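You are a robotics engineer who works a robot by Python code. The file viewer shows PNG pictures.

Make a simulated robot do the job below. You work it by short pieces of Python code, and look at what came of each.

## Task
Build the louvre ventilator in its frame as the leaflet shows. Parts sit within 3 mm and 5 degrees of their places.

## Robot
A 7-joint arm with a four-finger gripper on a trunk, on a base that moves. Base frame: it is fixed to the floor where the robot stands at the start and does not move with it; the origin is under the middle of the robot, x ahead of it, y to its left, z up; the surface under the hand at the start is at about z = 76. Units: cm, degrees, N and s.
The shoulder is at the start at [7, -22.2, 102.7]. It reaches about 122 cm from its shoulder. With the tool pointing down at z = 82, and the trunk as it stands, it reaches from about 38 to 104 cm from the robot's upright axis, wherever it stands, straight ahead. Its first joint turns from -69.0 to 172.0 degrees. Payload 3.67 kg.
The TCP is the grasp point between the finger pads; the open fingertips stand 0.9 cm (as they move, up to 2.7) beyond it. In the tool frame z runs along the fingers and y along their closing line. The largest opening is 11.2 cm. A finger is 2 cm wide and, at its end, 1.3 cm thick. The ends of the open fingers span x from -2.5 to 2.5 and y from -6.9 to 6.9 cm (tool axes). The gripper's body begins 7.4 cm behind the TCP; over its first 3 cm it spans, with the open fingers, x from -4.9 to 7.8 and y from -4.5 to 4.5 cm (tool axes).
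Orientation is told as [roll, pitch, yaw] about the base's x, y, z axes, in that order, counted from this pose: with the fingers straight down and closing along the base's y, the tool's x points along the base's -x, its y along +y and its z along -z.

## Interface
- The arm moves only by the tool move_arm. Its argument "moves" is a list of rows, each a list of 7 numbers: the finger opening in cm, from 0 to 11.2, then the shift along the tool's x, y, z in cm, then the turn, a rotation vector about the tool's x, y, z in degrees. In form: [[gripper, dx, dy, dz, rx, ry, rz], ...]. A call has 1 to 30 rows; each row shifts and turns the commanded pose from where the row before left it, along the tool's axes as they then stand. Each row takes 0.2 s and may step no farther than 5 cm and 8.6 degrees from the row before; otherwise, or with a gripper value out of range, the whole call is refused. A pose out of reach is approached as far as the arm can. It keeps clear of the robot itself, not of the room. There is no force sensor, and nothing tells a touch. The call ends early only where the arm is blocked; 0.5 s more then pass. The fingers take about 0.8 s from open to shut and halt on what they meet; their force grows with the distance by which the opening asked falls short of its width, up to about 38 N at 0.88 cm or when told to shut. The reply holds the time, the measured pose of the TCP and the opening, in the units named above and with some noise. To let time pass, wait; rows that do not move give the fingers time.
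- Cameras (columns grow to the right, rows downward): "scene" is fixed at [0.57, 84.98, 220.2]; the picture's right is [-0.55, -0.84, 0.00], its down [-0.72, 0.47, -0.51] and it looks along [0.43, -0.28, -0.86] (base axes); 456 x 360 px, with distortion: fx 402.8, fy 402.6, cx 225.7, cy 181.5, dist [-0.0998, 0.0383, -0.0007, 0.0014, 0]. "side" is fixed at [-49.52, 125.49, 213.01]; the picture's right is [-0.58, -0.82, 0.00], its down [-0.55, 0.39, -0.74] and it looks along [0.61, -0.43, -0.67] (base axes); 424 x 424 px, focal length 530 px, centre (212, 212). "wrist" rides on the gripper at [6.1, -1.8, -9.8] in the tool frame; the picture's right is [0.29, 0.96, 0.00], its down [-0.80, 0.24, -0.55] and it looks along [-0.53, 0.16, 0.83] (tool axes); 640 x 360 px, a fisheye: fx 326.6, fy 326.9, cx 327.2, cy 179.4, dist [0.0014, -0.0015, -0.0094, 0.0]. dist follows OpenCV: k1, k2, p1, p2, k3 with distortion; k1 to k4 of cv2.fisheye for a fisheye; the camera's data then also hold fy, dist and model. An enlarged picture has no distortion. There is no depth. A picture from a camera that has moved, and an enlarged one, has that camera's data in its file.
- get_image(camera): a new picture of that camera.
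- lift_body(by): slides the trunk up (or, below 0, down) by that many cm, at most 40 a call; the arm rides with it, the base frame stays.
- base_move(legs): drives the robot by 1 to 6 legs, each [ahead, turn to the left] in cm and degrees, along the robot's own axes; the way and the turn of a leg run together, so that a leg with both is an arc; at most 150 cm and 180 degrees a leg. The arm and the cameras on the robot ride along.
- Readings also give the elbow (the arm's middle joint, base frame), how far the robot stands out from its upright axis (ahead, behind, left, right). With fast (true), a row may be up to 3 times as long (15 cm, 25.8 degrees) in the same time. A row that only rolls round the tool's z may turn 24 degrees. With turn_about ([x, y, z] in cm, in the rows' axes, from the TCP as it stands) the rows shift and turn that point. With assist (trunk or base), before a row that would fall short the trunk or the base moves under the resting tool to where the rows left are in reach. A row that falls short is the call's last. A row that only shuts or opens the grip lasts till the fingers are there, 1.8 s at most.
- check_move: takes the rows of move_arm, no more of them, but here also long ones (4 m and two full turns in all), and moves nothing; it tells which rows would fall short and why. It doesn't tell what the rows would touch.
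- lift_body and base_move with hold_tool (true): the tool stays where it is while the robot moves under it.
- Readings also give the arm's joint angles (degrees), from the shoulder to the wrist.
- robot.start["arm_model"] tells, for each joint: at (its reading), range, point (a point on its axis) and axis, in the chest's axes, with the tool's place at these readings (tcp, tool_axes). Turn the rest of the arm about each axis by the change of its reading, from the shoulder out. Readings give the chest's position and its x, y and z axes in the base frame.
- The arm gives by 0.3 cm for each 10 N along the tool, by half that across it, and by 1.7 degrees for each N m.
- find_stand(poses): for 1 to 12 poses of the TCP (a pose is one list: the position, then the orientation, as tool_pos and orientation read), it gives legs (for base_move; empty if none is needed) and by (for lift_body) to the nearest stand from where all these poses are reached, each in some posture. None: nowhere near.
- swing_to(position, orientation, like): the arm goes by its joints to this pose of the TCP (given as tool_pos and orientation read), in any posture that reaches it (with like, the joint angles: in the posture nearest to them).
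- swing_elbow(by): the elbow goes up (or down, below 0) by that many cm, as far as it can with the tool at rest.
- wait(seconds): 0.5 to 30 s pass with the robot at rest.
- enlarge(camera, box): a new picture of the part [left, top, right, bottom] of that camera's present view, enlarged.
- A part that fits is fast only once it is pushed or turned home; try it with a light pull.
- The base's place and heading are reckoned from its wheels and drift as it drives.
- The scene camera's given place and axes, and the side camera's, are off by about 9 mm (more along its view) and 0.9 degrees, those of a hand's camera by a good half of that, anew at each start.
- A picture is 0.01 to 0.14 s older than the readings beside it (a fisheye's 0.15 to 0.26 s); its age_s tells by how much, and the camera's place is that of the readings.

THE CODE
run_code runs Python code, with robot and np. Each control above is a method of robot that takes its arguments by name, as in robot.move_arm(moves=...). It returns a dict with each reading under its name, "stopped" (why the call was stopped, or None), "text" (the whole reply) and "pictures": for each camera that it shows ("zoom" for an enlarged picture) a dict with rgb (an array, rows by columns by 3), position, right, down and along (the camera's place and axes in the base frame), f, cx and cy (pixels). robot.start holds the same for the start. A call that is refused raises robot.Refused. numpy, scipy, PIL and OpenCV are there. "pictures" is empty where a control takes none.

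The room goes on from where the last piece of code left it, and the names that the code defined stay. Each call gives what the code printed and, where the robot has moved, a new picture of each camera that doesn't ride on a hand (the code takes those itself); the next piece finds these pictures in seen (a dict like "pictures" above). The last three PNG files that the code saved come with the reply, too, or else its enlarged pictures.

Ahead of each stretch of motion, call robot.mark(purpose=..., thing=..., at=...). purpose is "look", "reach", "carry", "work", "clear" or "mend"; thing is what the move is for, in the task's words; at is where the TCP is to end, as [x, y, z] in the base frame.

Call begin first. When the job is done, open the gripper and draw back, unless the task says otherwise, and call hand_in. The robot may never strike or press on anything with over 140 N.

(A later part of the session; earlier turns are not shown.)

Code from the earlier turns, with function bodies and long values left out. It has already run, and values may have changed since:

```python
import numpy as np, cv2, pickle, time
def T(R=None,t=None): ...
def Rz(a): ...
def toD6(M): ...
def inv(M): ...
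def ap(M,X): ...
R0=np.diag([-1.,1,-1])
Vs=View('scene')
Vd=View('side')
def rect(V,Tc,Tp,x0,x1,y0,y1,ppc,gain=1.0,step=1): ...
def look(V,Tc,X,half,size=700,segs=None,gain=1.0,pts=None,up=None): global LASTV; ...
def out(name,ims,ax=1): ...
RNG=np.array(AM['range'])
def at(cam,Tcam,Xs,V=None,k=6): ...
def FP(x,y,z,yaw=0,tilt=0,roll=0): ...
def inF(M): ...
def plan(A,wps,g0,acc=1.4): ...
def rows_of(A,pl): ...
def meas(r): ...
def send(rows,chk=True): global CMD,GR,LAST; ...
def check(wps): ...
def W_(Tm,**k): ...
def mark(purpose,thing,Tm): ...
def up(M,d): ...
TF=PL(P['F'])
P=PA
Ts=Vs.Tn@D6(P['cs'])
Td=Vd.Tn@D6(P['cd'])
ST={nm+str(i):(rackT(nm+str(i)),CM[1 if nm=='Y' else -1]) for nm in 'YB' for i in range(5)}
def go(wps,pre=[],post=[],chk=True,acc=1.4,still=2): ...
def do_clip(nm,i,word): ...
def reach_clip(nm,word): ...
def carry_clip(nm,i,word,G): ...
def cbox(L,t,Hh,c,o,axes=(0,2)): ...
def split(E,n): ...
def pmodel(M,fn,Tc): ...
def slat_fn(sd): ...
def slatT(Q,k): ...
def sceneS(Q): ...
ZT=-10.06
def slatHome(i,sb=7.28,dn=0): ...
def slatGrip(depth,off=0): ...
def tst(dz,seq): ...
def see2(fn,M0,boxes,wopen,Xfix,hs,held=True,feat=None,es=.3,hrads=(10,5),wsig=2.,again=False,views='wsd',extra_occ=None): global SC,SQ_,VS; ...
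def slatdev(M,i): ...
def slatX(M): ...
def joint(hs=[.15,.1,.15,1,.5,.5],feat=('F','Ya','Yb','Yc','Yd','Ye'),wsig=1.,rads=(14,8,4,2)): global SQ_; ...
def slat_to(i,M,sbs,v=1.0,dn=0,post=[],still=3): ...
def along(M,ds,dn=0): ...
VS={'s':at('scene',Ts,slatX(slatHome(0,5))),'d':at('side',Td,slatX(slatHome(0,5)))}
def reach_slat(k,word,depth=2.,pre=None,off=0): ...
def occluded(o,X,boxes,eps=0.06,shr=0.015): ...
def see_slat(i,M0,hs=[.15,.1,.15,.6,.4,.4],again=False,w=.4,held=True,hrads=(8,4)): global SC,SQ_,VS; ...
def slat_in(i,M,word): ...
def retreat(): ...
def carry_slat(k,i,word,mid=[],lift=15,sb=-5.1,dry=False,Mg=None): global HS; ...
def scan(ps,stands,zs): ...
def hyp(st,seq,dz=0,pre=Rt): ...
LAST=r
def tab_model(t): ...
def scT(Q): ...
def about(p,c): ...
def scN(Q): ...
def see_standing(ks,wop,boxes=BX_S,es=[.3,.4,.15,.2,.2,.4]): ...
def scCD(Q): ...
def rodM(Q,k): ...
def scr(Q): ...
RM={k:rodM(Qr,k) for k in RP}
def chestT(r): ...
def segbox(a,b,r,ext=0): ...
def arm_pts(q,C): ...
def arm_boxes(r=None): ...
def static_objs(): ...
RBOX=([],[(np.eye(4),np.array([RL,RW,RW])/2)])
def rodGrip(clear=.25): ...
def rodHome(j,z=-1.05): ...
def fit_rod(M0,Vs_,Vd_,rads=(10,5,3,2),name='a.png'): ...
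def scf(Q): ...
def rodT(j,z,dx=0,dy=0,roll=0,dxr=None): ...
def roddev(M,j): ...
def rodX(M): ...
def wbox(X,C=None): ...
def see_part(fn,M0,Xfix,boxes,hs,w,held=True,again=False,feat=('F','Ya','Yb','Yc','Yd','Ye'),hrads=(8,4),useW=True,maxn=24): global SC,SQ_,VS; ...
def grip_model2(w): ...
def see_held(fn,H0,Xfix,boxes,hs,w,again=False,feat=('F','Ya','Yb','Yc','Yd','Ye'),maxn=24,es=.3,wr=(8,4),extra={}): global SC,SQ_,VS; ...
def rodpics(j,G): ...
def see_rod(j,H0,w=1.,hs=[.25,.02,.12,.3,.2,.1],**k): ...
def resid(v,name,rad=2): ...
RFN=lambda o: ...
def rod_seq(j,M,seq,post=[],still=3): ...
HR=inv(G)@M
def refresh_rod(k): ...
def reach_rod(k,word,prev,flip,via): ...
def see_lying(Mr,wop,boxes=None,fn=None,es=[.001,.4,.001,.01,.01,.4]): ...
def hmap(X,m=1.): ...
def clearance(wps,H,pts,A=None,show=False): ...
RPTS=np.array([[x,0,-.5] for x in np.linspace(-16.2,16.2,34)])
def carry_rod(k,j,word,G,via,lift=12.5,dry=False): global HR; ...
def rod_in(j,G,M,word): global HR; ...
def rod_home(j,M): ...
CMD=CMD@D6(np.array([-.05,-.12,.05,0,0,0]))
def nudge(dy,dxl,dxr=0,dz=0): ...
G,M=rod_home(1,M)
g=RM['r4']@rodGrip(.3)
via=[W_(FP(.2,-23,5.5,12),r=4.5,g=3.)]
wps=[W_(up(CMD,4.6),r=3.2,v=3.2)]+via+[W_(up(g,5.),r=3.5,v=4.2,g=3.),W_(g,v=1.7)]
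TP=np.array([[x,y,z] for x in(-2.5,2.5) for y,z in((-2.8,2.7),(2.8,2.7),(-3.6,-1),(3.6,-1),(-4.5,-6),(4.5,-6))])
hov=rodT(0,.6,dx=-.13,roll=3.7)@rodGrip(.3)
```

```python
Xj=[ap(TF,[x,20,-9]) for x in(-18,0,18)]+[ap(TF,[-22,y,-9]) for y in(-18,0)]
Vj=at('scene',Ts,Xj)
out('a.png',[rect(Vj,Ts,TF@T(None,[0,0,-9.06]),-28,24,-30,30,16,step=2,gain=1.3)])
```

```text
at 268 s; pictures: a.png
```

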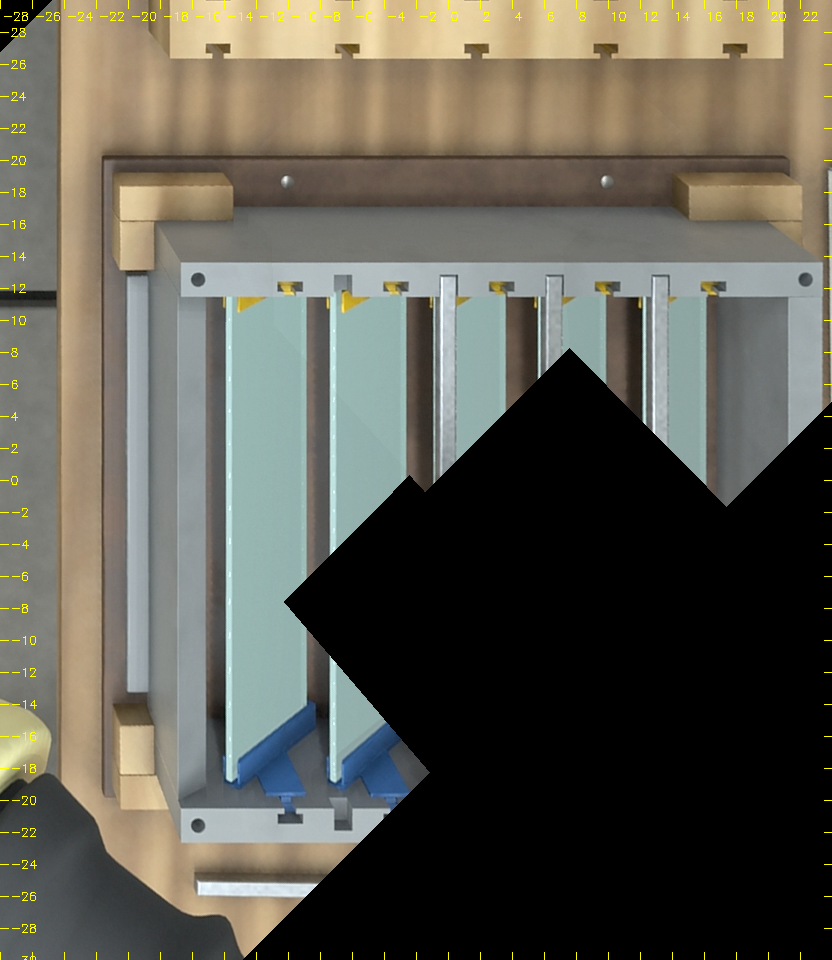

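```python
src=open('lib21.py').read().replace("put(-24,22,-22,22,-6)","put(-21.7,21.4,-20,20,-6.5)");open('lib21.py','w').write(src);exec(src)
print(clearance(wps,np.eye(4),TP).round(1))
G,g=reach_rod('r4','fourth rod','third rod',False,via)
```

```text
[ 0.1  2.3  3.9  3.8  3.6  3.5  3.4  3.3  3.2  3.   2.9  8.4  9.7 12.9 11.3 99.  99.  99.  99. ]
t 273.4 stop None F [  0.56 -26.    -7.29  -1.24   0.19  -0.4 ] cmd [  0.48 -25.78  -7.06  -0.94   0.     0.  ] g 2.98 q [151  66 -59  96   2 -14 -43] chest 133.7
51 w/R:29/51 e [-0.08  0.06  0.23  0.   -0.    0.13] sd [0.   0.   0.   0.01 0.01 0.03]
[  0.57 -25.73  -7.29  -1.06  -0.    -0.  ]
[-0.08  0.06  0.23  0.   -0.    0.13]
at 273 s; pictures: scene, side, a.png
```

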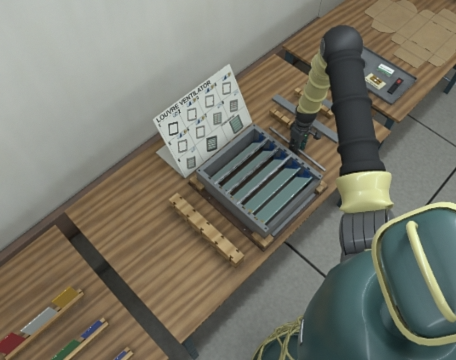

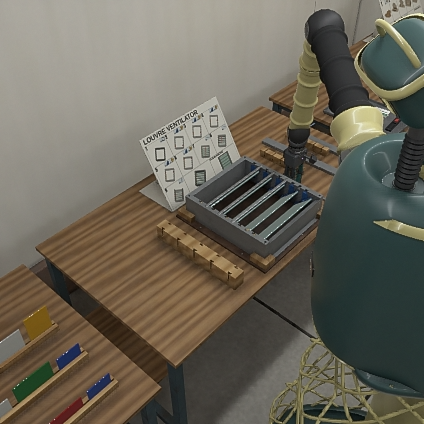

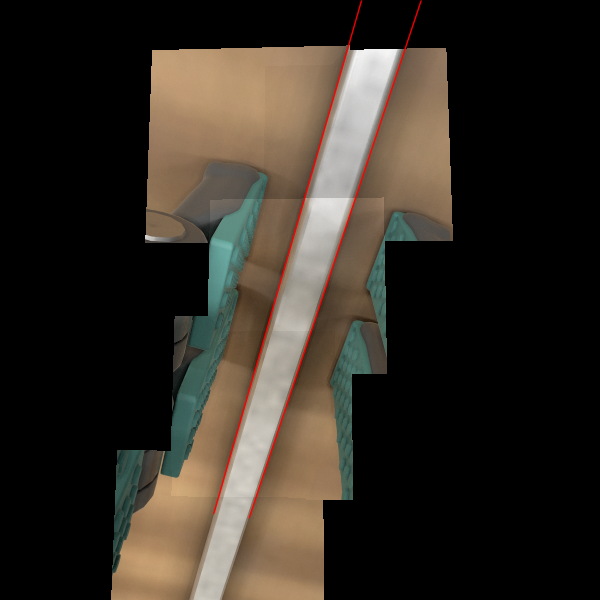

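```python
print(LAST['robot x, y, heading'],LAST['chest position'],LAST['chest axes'])
carry_rod('r4',0,'fourth rod',G@T(None,[0,0,-.25]),[],dry=True)
```

```text
[-12.63, 48.28, 48.3] [-9.35, 45.51, 133.7] [[0.6675, 0.7446, -0.0003], [-0.7442, 0.6672, 0.0321], [0.0241, -0.0212, 0.9995]]
[  0.48 -25.78  -6.36  -0.94   0.     0.  ] 99
[  0.48 -25.78  -4.34  -0.94   0.     0.  ] 99
[  0.48 -25.78  -1.11  -0.94   0.     0.  ] 99
[  0.46 -25.71   2.37  -0.68   0.01   0.01] 99
[ -0.02 -24.45   5.19   3.77   0.15   0.16] 99
[ -0.74 -22.54   5.52  10.46   0.33   0.4 ] 8.9
[ -1.53 -20.45   5.56  17.8    0.5    0.68] 2.41
[ -2.31 -18.37   5.61  25.14   0.63   0.99] 2.42
[ -3.1  -16.28   5.66  32.47   0.72   1.31] 2.44
[ -3.89 -14.19   5.71  39.81   0.77   1.64] 2.48
[ -4.67 -12.11   5.76  47.15   0.77   1.97] 2.53
[ -5.46 -10.02   5.81  54.49   0.74   2.3 ] 2.59
[-6.25 -7.93  5.86 61.83  0.66  2.62] 2.66
[-7.03 -5.85  5.91 69.16  0.54  2.93] 2.74
[-7.82 -3.76  5.95 76.5   0.38  3.22] 2.83
[-8.46 -2.05  5.99 82.51  0.23  3.45] 2.92
[-8.85 -1.03  6.01 86.11  0.12  3.57] 2.97
[-9.12 -0.31  5.62 88.61  0.04  3.66] 2.6
[-9.26  0.06  4.35 89.92  0.    3.7 ] 1.33
[-9.27  0.08  3.64 90.    0.    3.7 ] 0.63
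clear [99.  99.  99.  99.  99.   8.9  2.4  2.4  2.4  2.5  2.5  2.6  2.7  2.7  2.8  2.9  3.   2.6  1.3  0.6]
every row is in reach
at 273 s; pictures: scene, side
```

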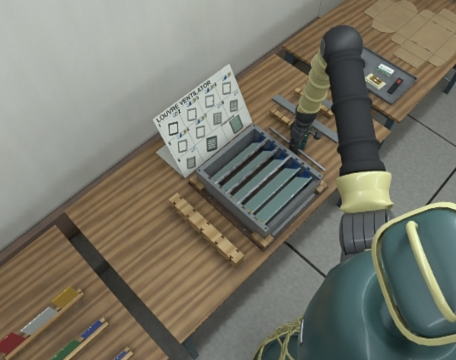

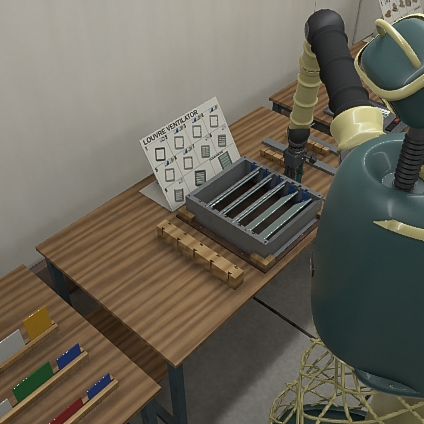

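```python
print(LAST['text']);print(RNG.T)
r=robot.get_image(camera='wrist');print(r['text'][:900])
a=robot.enlarge(camera='side',box=[270,280,424,424])['pictures']['zoom']['rgb']
b=robot.enlarge(camera='scene',box=[230,280,350,360])['pictures']['zoom']['rgb']
c=robot.enlarge(camera='scene',box=[270,105,340,175])['pictures']['zoom']['rgb']
out('a.png',[np.hstack([cv2.resize(x,(500,int(500*x.shape[0]/x.shape[1])))[:333] for x in(a,b,c)]),cv2.resize(r['pictures']['wrist']['rgb'],None,fx=1.5,fy=1.5)],0)
```

```text
t: 273.4
tool_pos: [68.6, 3.43, 78.79]
orientation: [0.2, -0.4, 11.1]
gripper_width: 2.98
joint angles: [151.0, 65.7, -59.4, 95.5, 2.1, -13.6, -42.9]
elbow: [52.17, 14.29, 148.76]
joints allow a turn about the tool's z of: [260.0, -150.0]
trunk travel left (down, up): [-78.2, 5.8]
robot x, y, heading: [-12.63, 48.28, 48.3]
stands out: [28.0, 28.0, 30.1, 96.1]
chest position: [-9.35, 45.51, 133.7]
chest axes: [[0.6675, 0.7446, -0.0003], [-0.7442, 0.6672, 0.0321], [0.0241, -0.0212, 0.9995]]
[[ -66.  -23. -147.    2. -164. -115. -172.]
 [ 170.  147.  147.  144.  164.  115.  172.]]
taken
at 273 s; pictures: a.png
```

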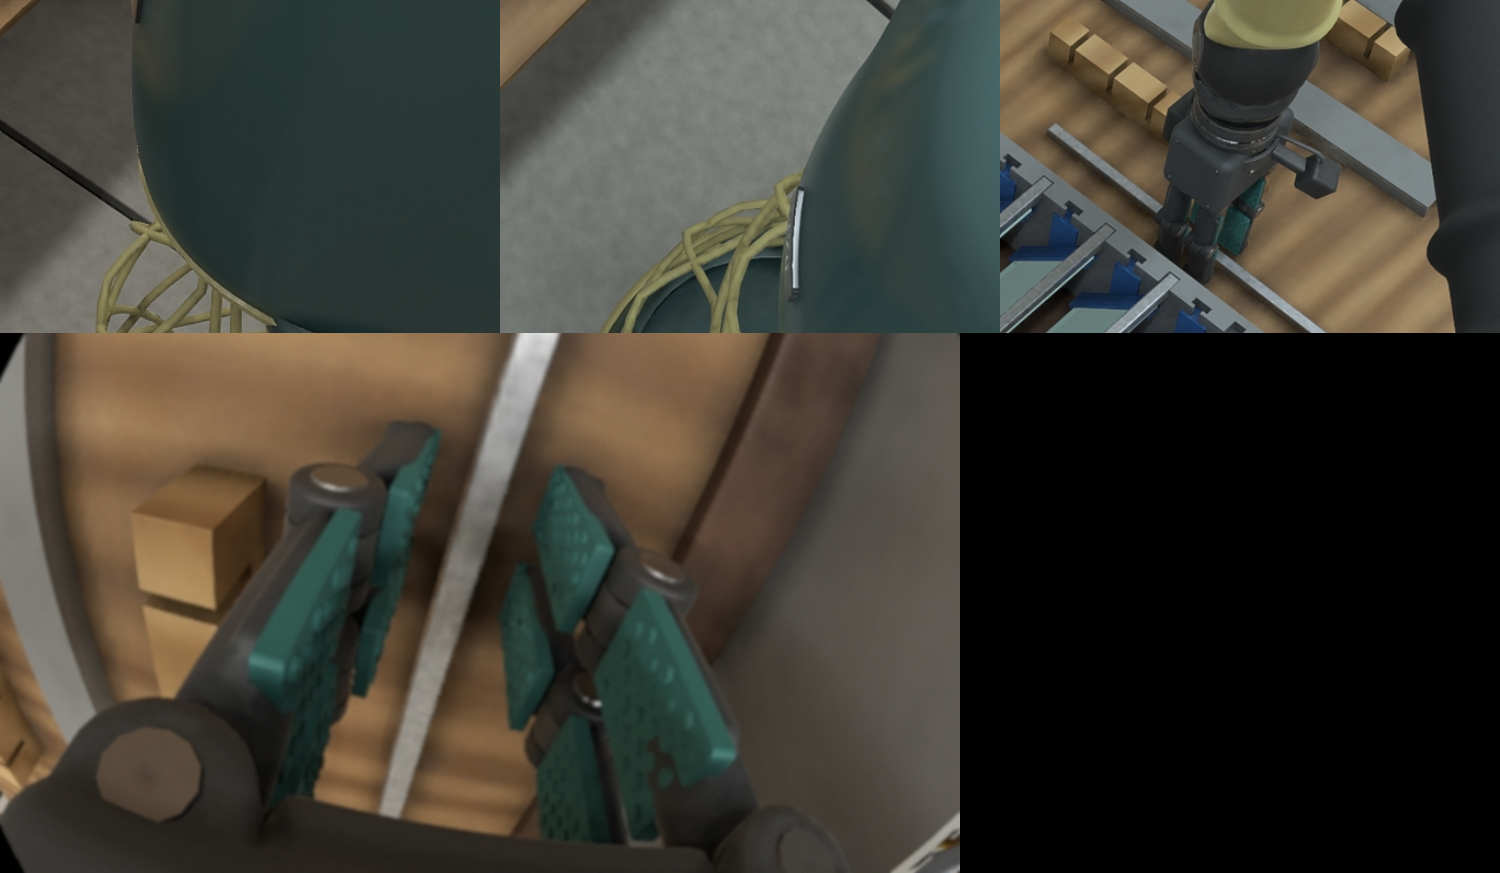

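```python
r=robot.wait(seconds=.5);print(r['text']);print(inF(meas(r)))
print({k:robot.start[k] for k in robot.start if k not in('pictures','arm_model','text')})
```

```text
t: 273.9
tool_pos: [68.61, 3.45, 78.79]
orientation: [0.2, -0.4, 11.1]
gripper_width: 2.98
joint angles: [151.0, 65.7, -59.3, 95.4, 2.1, -13.7, -42.9]
elbow: [51.98, 14.13, 148.45]
trunk travel left (down, up): [-78.2, 5.8]
robot x, y, heading: [-12.63, 48.28, 48.3]
stands out: [28.0, 28.0, 30.1, 96.1]
chest position: [-9.4, 45.53, 133.7]
chest axes: [[0.6675, 0.7446, -0.0002], [-0.7443, 0.6671, 0.0317], [0.0237, -0.021, 0.9995]]
[  0.58 -25.99  -7.29  -1.24   0.19  -0.4 ]
{'stopped': None, 't': 0.0, 'tool_pos': [89.27, -9.58, 101.85], 'orientation': [0.1, 0.0, 0.0], 'gripper_width': 11.21, 'joint angles': [138.7, -7.5, 3.9, 70.7, 3.3, -67.5, 6.6], 'elbow': [43.83, -15.26, 138.98], 'trunk travel left (down, up)': [-47.5, 36.5], 'robot x, y, heading': [-0.08, -0.09, 0.1], 'stands out': [94.5, 28.0, 30.0, 30.0], 'chest position': [0.04, 0.05, 102.68], 'chest axes': [[1.0, 0.0, -0.0002], [0.0, 1.0, 0.0002], [0.0002, -0.0002, 1.0]]}
at 274 s; pictures: scene, side
```

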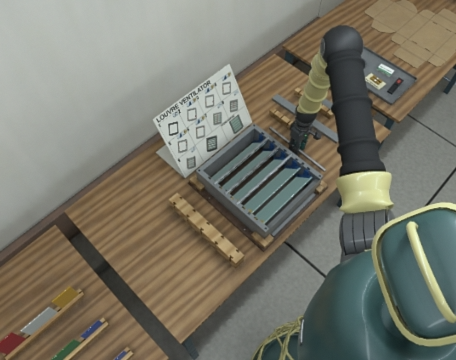

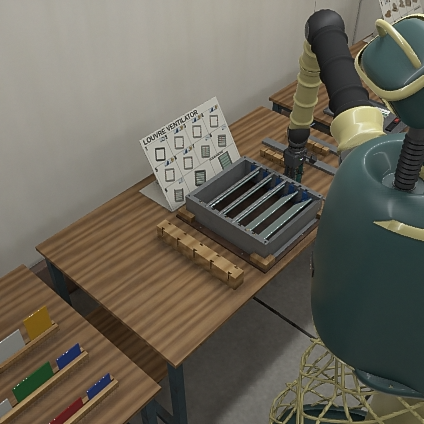

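```python
def lean(r=None):
    r=r or LAST;A=np.array(r['chest axes']);print('lean roll %.2f pitch %.2f'%(np.degrees(A[1,2]),np.degrees(-A[0,2])),'out',r['stands out'],'chest',r['chest position'])
d=toD6(inv(G@T(None,[0,0,-.25]))@RM['r4']);HR=T(R0,[d[0],0,d[2]])
hov=rodT(0,.6,dx=-.13,roll=3.7)@inv(HR)
mark('carry','fourth rod',hov)
send([[2.0,0,-.05,-.15,0,0,-.1],[0,0,0,0,0,0,0],[0,0,0,0,0,0,0]]+rows_of(CMD,plan(CMD,[W_(up(CMD,2.),v=1.2)],0)));lean()
assert LAST['chest axes'][1][2]<.04
wps=[W_(up(CMD,13),r=4.5,v=2.6),W_(up(hov,4.5),v=2.8)]
print(clearance(wps,HR,RPTS).round(1))
go(wps,still=2);lean()
```

```text
t 275.8 stop None F [  0.55 -25.95  -4.95  -0.84   0.2   -0.  ] cmd [  0.48 -25.83  -4.91  -0.84   0.     0.  ] g 1.0 q [153  64 -61  97   3 -15 -44] chest 133.61
lean roll 1.81 pitch 0.01 out [28.0, 28.0, 30.1, 96.2] chest [-9.34, 45.47, 133.61]
[99.  99.  99.  99.  99.  99.  99.  11.5  4.9  4.9  4.9  4.9  4.9  4.9  4.9  4.9  4.9  4.9  5.   5.   5.   5.1  5.1  5.1]
t 282.1 stop None F [-9.1  -0.05  8.05 89.98  0.2   3.5 ] cmd [-9.27  0.08  8.14 90.    0.    3.7 ] g 1.0 q [153  44 -51 128 -30  -6 -87] chest 133.22
lean roll 0.04 pitch -0.01 out [35.3, 28.0, 30.0, 72.5] chest [-12.49, 48.33, 133.22]
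at 282 s; pictures: scene, side
```

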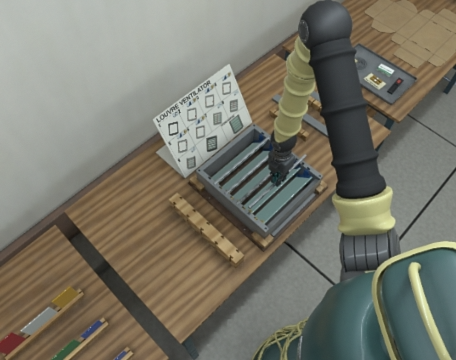

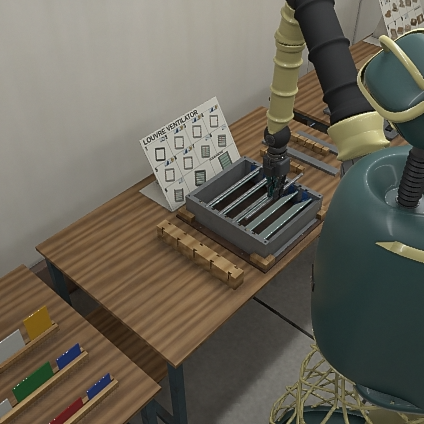

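```python
G,M=see_rod(0,HR,es=.4)
HR=inv(G)@M
tg=rodT(0,.45,dx=-.06,roll=3.5)@inv(M)@CMD;print(inF(tg),inF(CMD))
```

```text
w/F:63/63 w/Ya:18/41 s/Ps:31/38 d/Pd:41/42 w/Pw:17/18 sd [0.04 0.02 0.03 0.06 0.11 0.05]
tool [-9.14  0.2   8.   89.91  0.04  3.59] e [-0.12 -0.14  0.14  0.11 -0.04  0.09] h [-0.03 -0.01 -0.03  0.01  0.1  -0.03]
dx(L,M,R) [ 0.063  0.021 -0.022] z bottom [4.9   4.941 4.981] dy 0.077 roll 3.68
dx(L,M,R) [ 0.042  0.012 -0.018] z bottom [4.938 4.956 4.975] dy 0.092 roll 3.61
[-9.34 -0.01  3.67 90.11  0.06  3.59] [-9.27  0.08  8.14 90.    0.    3.7 ]
at 282 s; pictures: a.png
```

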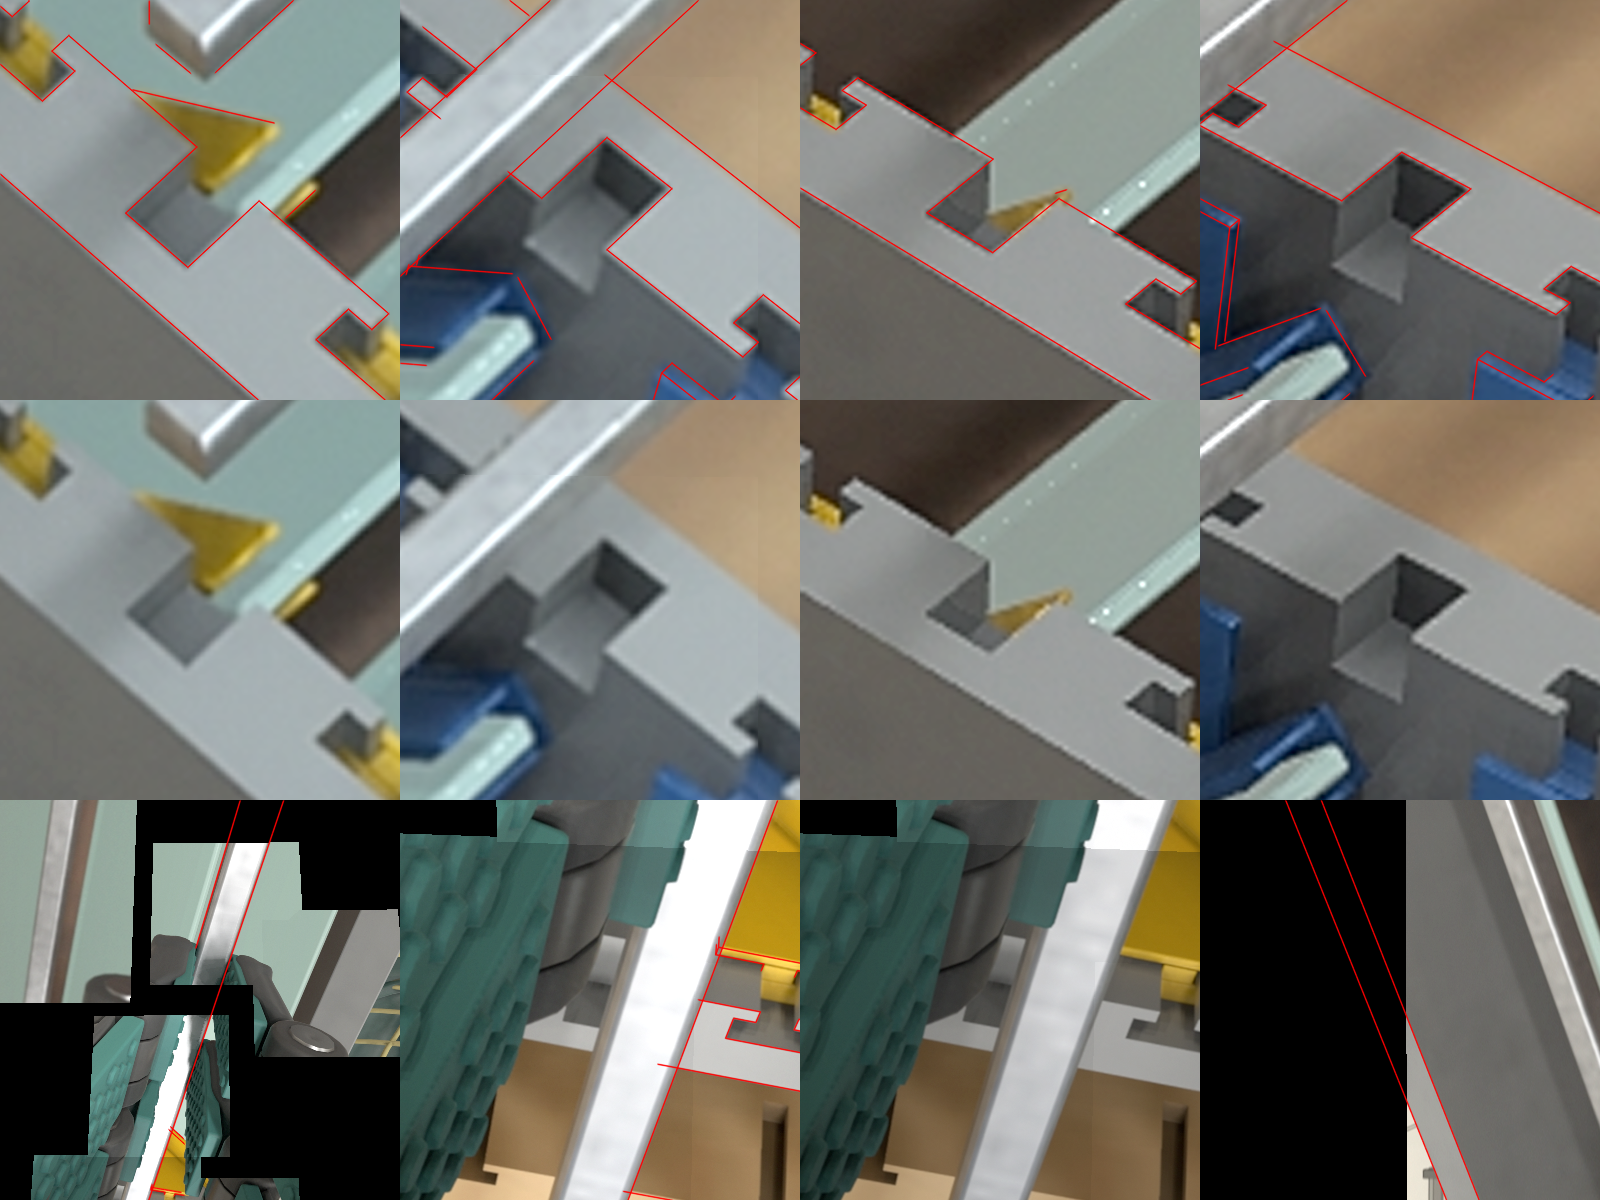

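```python
mark('carry','fourth rod',tg)
go([W_(tg,v=1.8)],still=3);lean()
G,M=see_rod(0,HR,hs=[.05,.02,.05,.3,.2,.1])
```

```text
t 283.6 stop None F [-9.12 -0.19  3.48 89.98  0.2   3.5 ] cmd [-9.34 -0.01  3.67 90.11  0.06  3.59] g 1.0 q [146  47 -48 126 -30  -2 -86] chest 133.22
lean roll 0.05 pitch 0.01 out [36.3, 28.0, 30.0, 72.5] chest [-12.46, 48.35, 133.22]
w/F:56/61 w/Ya:52/99 w/Ye:61/79 s/Ps:31/38 d/Pd:40/42 w/Pw:16/18 sd [0.03 0.01 0.03 0.03 0.11 0.04]
tool [-9.22 -0.06  3.51 90.05  0.26  3.56] e [ 0.05 -0.14  0.14  0.03 -0.19  0.06] h [ 0.04  0.01 -0.06 -0.08  0.01  0.02]
dx(L,M,R) [-0.084 -0.065 -0.046] z bottom [0.443 0.392 0.341] dy -0.127 roll 3.58
dx(L,M,R) [-0.089 -0.077 -0.066] z bottom [0.456 0.416 0.375] dy -0.115 roll 3.50
at 284 s; pictures: scene, side, a.png
```

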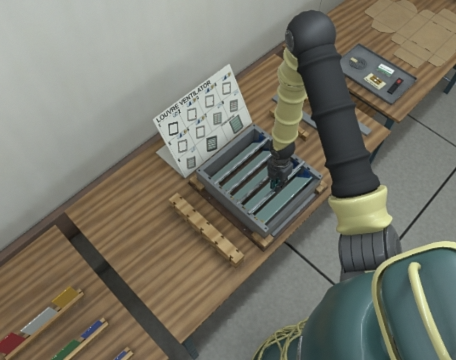

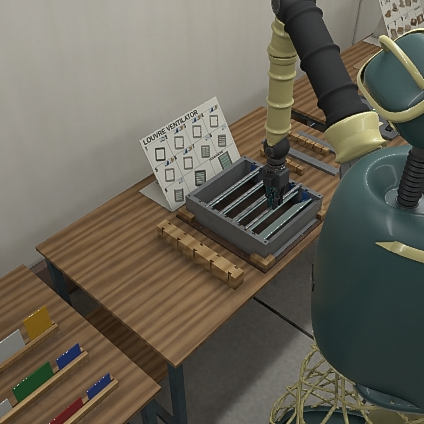

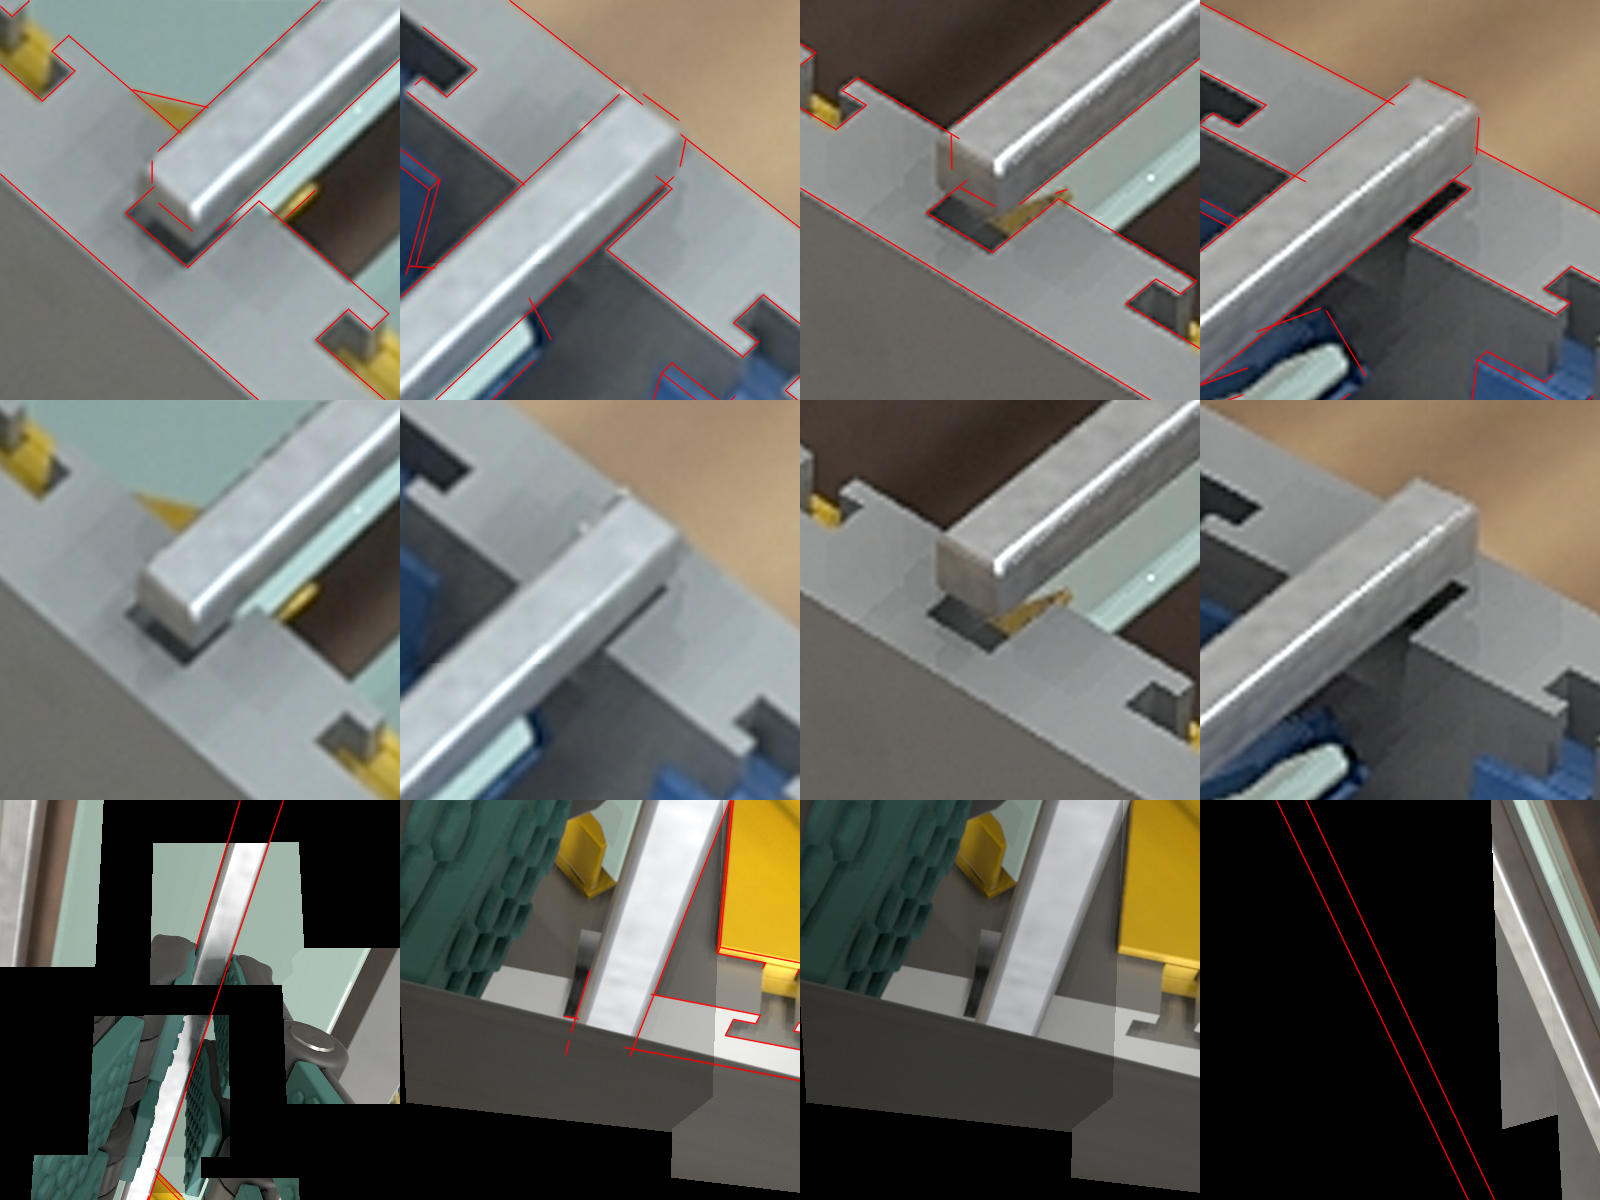

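```python
c=-9.3
ims=[]
for dy in(0,.1):
    M2=TF@T(None,[0,dy,0])@inv(TF)@M
    ims.append(np.hstack([look(VS[v],Tc,ap(M2,[x,0,0]),1.2,400,gain=1.2,segs=[(a,b) for a,b in pmodel(M2,lambda o:cbox(32.46,1,1,.08,o,axes=(0,1,2)),Tc)[0]]) for v,Tc in(('s',Ts),('d',Td)) for x in(-16,16)]))
out('a.png',ims,0)
```

```text
at 284 s; pictures: a.png
```

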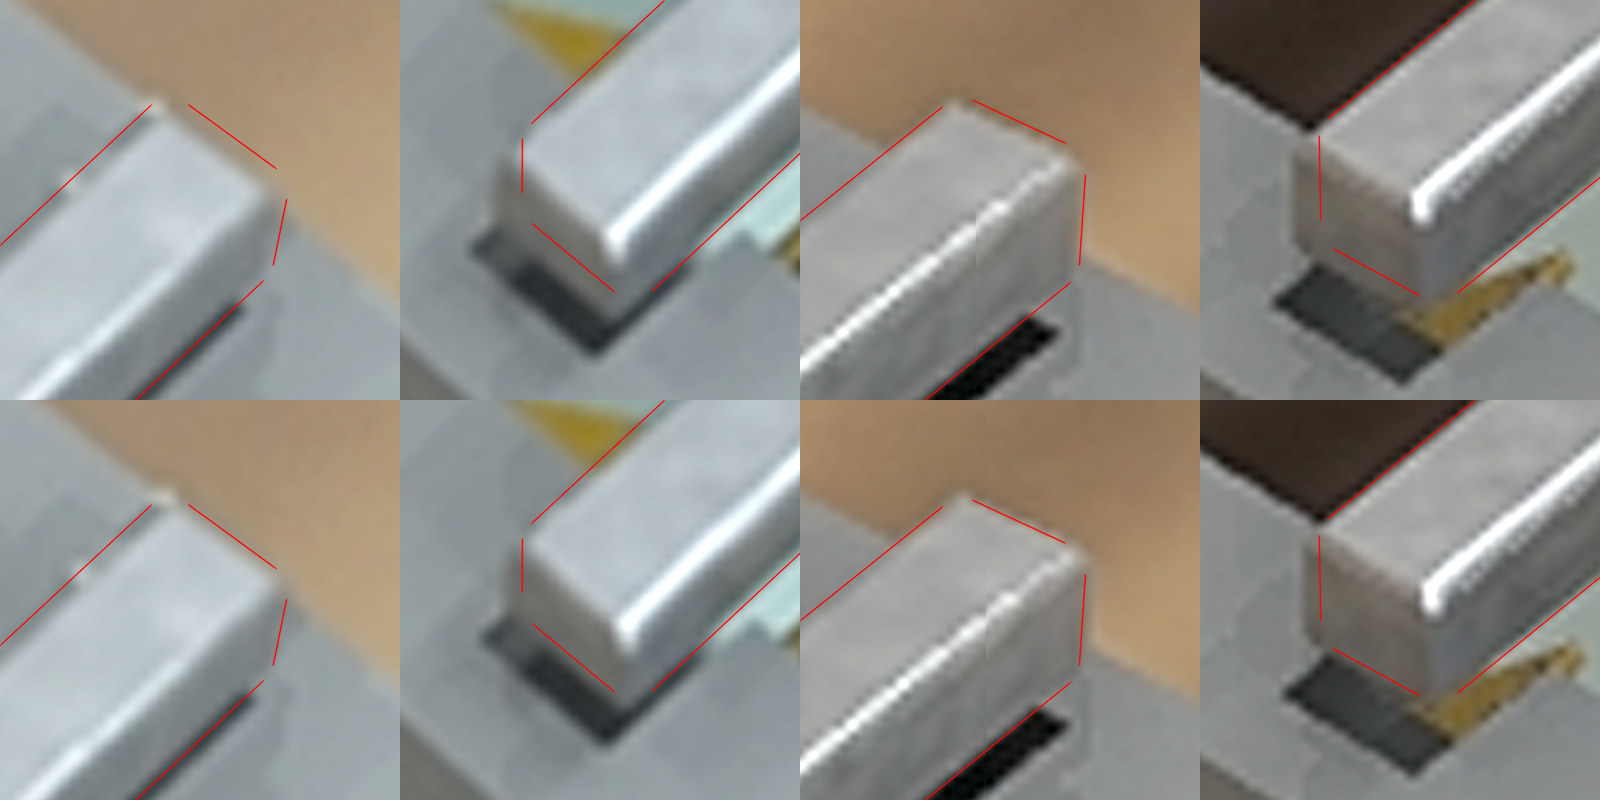

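```python
M=TF@T(None,[0,.15,0])@inv(TF)@M;RL=32.5
G,M=rod_in(0,G,M,'fourth rod');lean()
```

```text
dx(L,M,R) [-0.089 -0.077 -0.066] z bottom [0.456 0.416 0.375] dy 0.035 roll 3.50
t 285.1 stop None F [-9.1  -0.23  2.83 89.65 -0.28  3.1 ] cmd [-9.22 -0.04  2.9  90.06 -0.08  3.3 ] g 1.0 q [144  47 -47 125 -30  -1 -86] chest 133.22
w/F:41/70 w/Ya:52/103 w/Ye:58/71 s/Ps:32/35 d/Pd:39/40 w/Pw:14/16 sd [0.03 0.01 0.03 0.04 0.14 0.04]
tool [-9.15 -0.1   2.92 89.85 -0.19  3.19] e [ 0.06 -0.07 -0.03  0.1   0.1   0.21] h [ 0.02 -0.    0.02 -0.09  0.05 -0.04]
dx(L,M,R) [ 0.098  0.031 -0.036] z bottom [-0.329 -0.193 -0.056] dy -0.009 roll 3.17
dx(L,M,R) [ 0.059  0.013 -0.033] z bottom [-0.256 -0.16  -0.063] dy -0.001 roll 3.04
dx(L,M,R) [ 0.059  0.013 -0.033] z bottom [-0.256 -0.16  -0.063] dy -0.001 roll 3.04
Traceback (most recent call last):
  File "code146", line 2, in <module>
    G,M=rod_in(0,G,M,'fourth rod');lean()
        ~~~~~~^^^^^^^^^^^^^^^^^^^^
AssertionError: an end is still on top
at 285 s; pictures: scene, side, a.png
```

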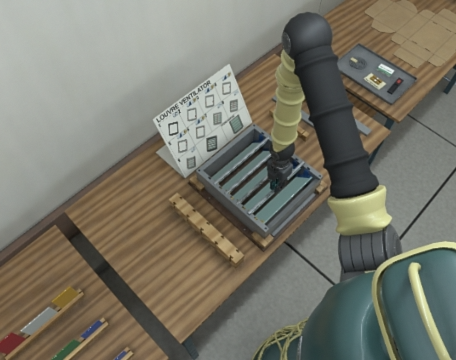

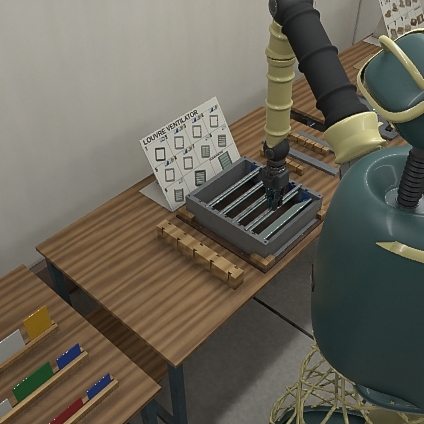

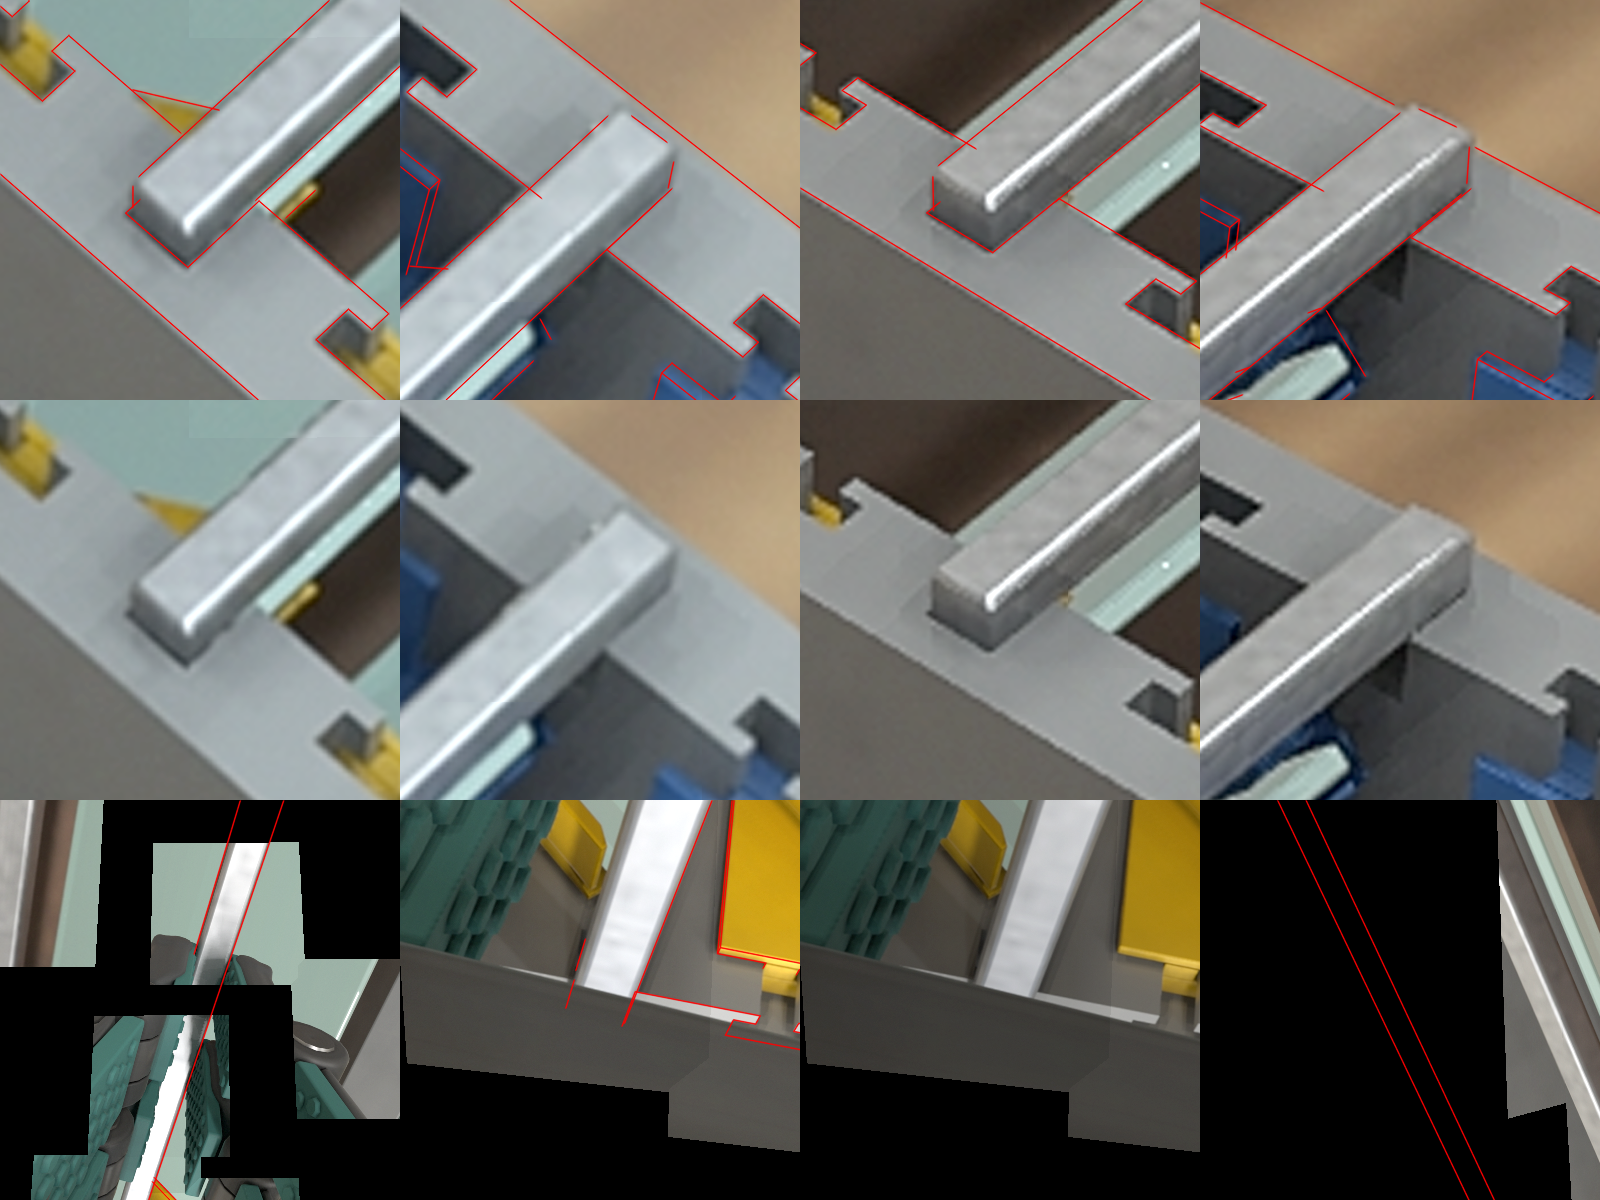

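```python
mark('mend','fourth rod',rodHome(0)@inv(HR))
send(rows_of(CMD,[(nudge(.06,0,.07,dz=0),0),(nudge(.1,0,.14,dz=-.06),0)])+[[0]*7]*3)
G,M=see_rod(0,HR,hs=[.05,.02,.05,.3,.3,.1])
dx,z,dy,ro=roddev(M,0)
if z.max()<-.18:
    mark('work','fourth rod',rodHome(0)@inv(HR));G,M=rod_home(0,M)
lean()
```

```text
t 286.2 stop None F [-8.95 -0.1   2.7  90.06 -0.1   3.1 ] cmd [-9.15  0.06  2.84 90.32 -0.1   3.3 ] g 1.0 q [144  47 -46 125 -30  -1 -86] chest 133.22
w/F:38/69 w/Ya:51/105 w/Ye:55/70 s/Ps:28/34 d/Pd:36/41 w/Pw:14/16 sd [0.03 0.02 0.03 0.04 0.14 0.04]
tool [-9.12  0.    2.76 90.18  0.02  3.03] e [ 0.06 -0.04  0.08  0.27 -0.12  0.13] h [ 0.04  0.   -0.   -0.11  0.   -0.08]
dx(L,M,R) [0.054 0.073 0.092] z bottom [-0.437 -0.396 -0.355] dy 0.135 roll 3.22
dx(L,M,R) [0.016 0.044 0.073] z bottom [-0.367 -0.343 -0.319] dy 0.129 roll 2.85
dx(L,M,R) [0.016 0.044 0.073] z bottom [-0.367 -0.343 -0.319] dy 0.129 roll 2.85
dx(L,M,R) [0.016 0.044 0.073] z bottom [-0.367 -0.343 -0.319] dy 0.129 roll 2.85
t 287.7 stop None F [-9.25 -0.19  1.9  90.16  0.1   0.  ] cmd [-9.35 -0.03  2.08 90.22 -0.    0.44] g 2.16 q [143  47 -47 126 -31   4 -86] chest 133.22
fixed s/Ps:25/25 d/Pd:34/34 h [ 0.05 -0.01  0.02  0.15 -0.02 -0.01]
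tool [-9.35 -0.03  2.08 90.22 -0.    0.44] e [0. 0. 0. 0. 0. 0.] h [ 0.05 -0.01  0.02  0.15 -0.02 -0.01]
dx(L,M,R) [0.016 0.012 0.009] z bottom [-1.026 -1.031 -1.035] dy 0.052 roll 0.15
lean roll 0.05 pitch 0.01 out [37.2, 28.0, 30.0, 72.3] chest [-12.46, 48.34, 133.22]
at 288 s; pictures: scene, side, a.png
```

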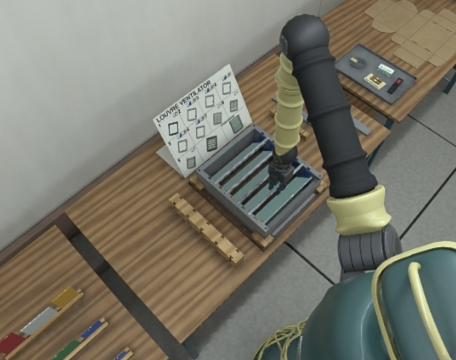

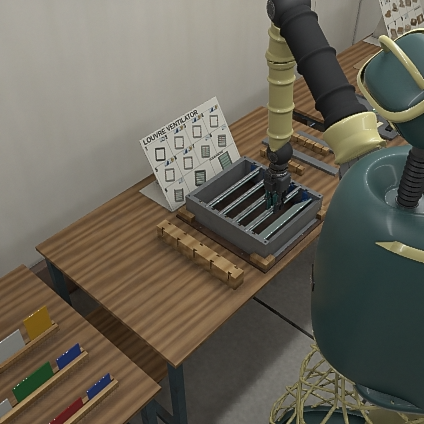

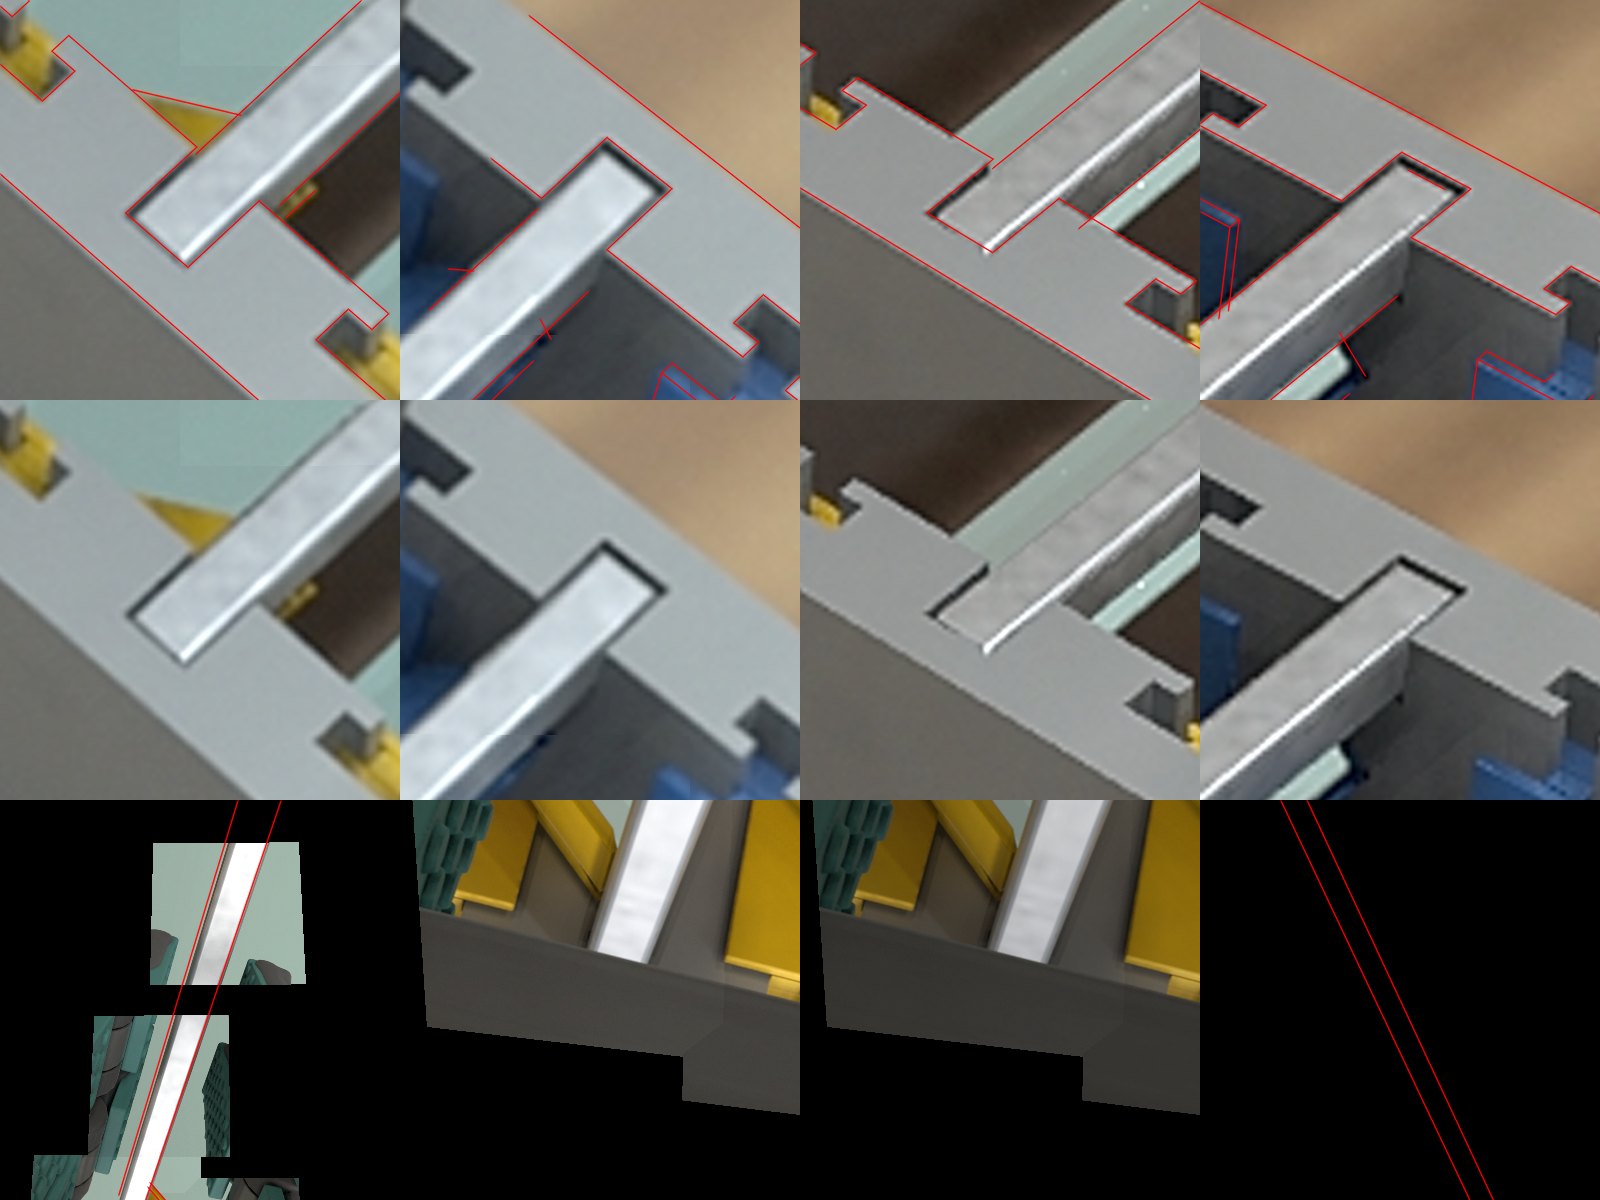

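```python
ST['rod0']=(rodHome(0),RBOX)
CP={k:TF@T(Rz(P[k][2]-12.44),[*ap(inv(TF),[P[k][0],P[k][1],77])[:2]+np.array([.5,.4]),ZT+1.2]) for k in('c1','c2')}
for k in CP: print(k,toD6(inv(TF)@CP[k]))
Xc=np.concatenate([ap(CP[k],[[x,0,0] for x in(-17,0,17)]) for k in CP])
VCs=at('scene',Ts,Xc);VCd=at('side',Td,Xc)
ims=[np.hstack([look(V,Tc,ap(CP[k],[x,0,-.5]),3.5,400,gain=1.3) for k in CP for x in(-17.5,17.5)]) for V,Tc in((Vs,Ts),(Vd,Td),(VCs,Ts),(VCd,Td))]
out('a.png',ims,0)
```

```text
c1 [  9.27 -41.71  -8.86   0.     0.     1.78]
c2 [  1.73 -55.36  -8.86   0.     0.     0.04]
at 288 s; pictures: a.png
```

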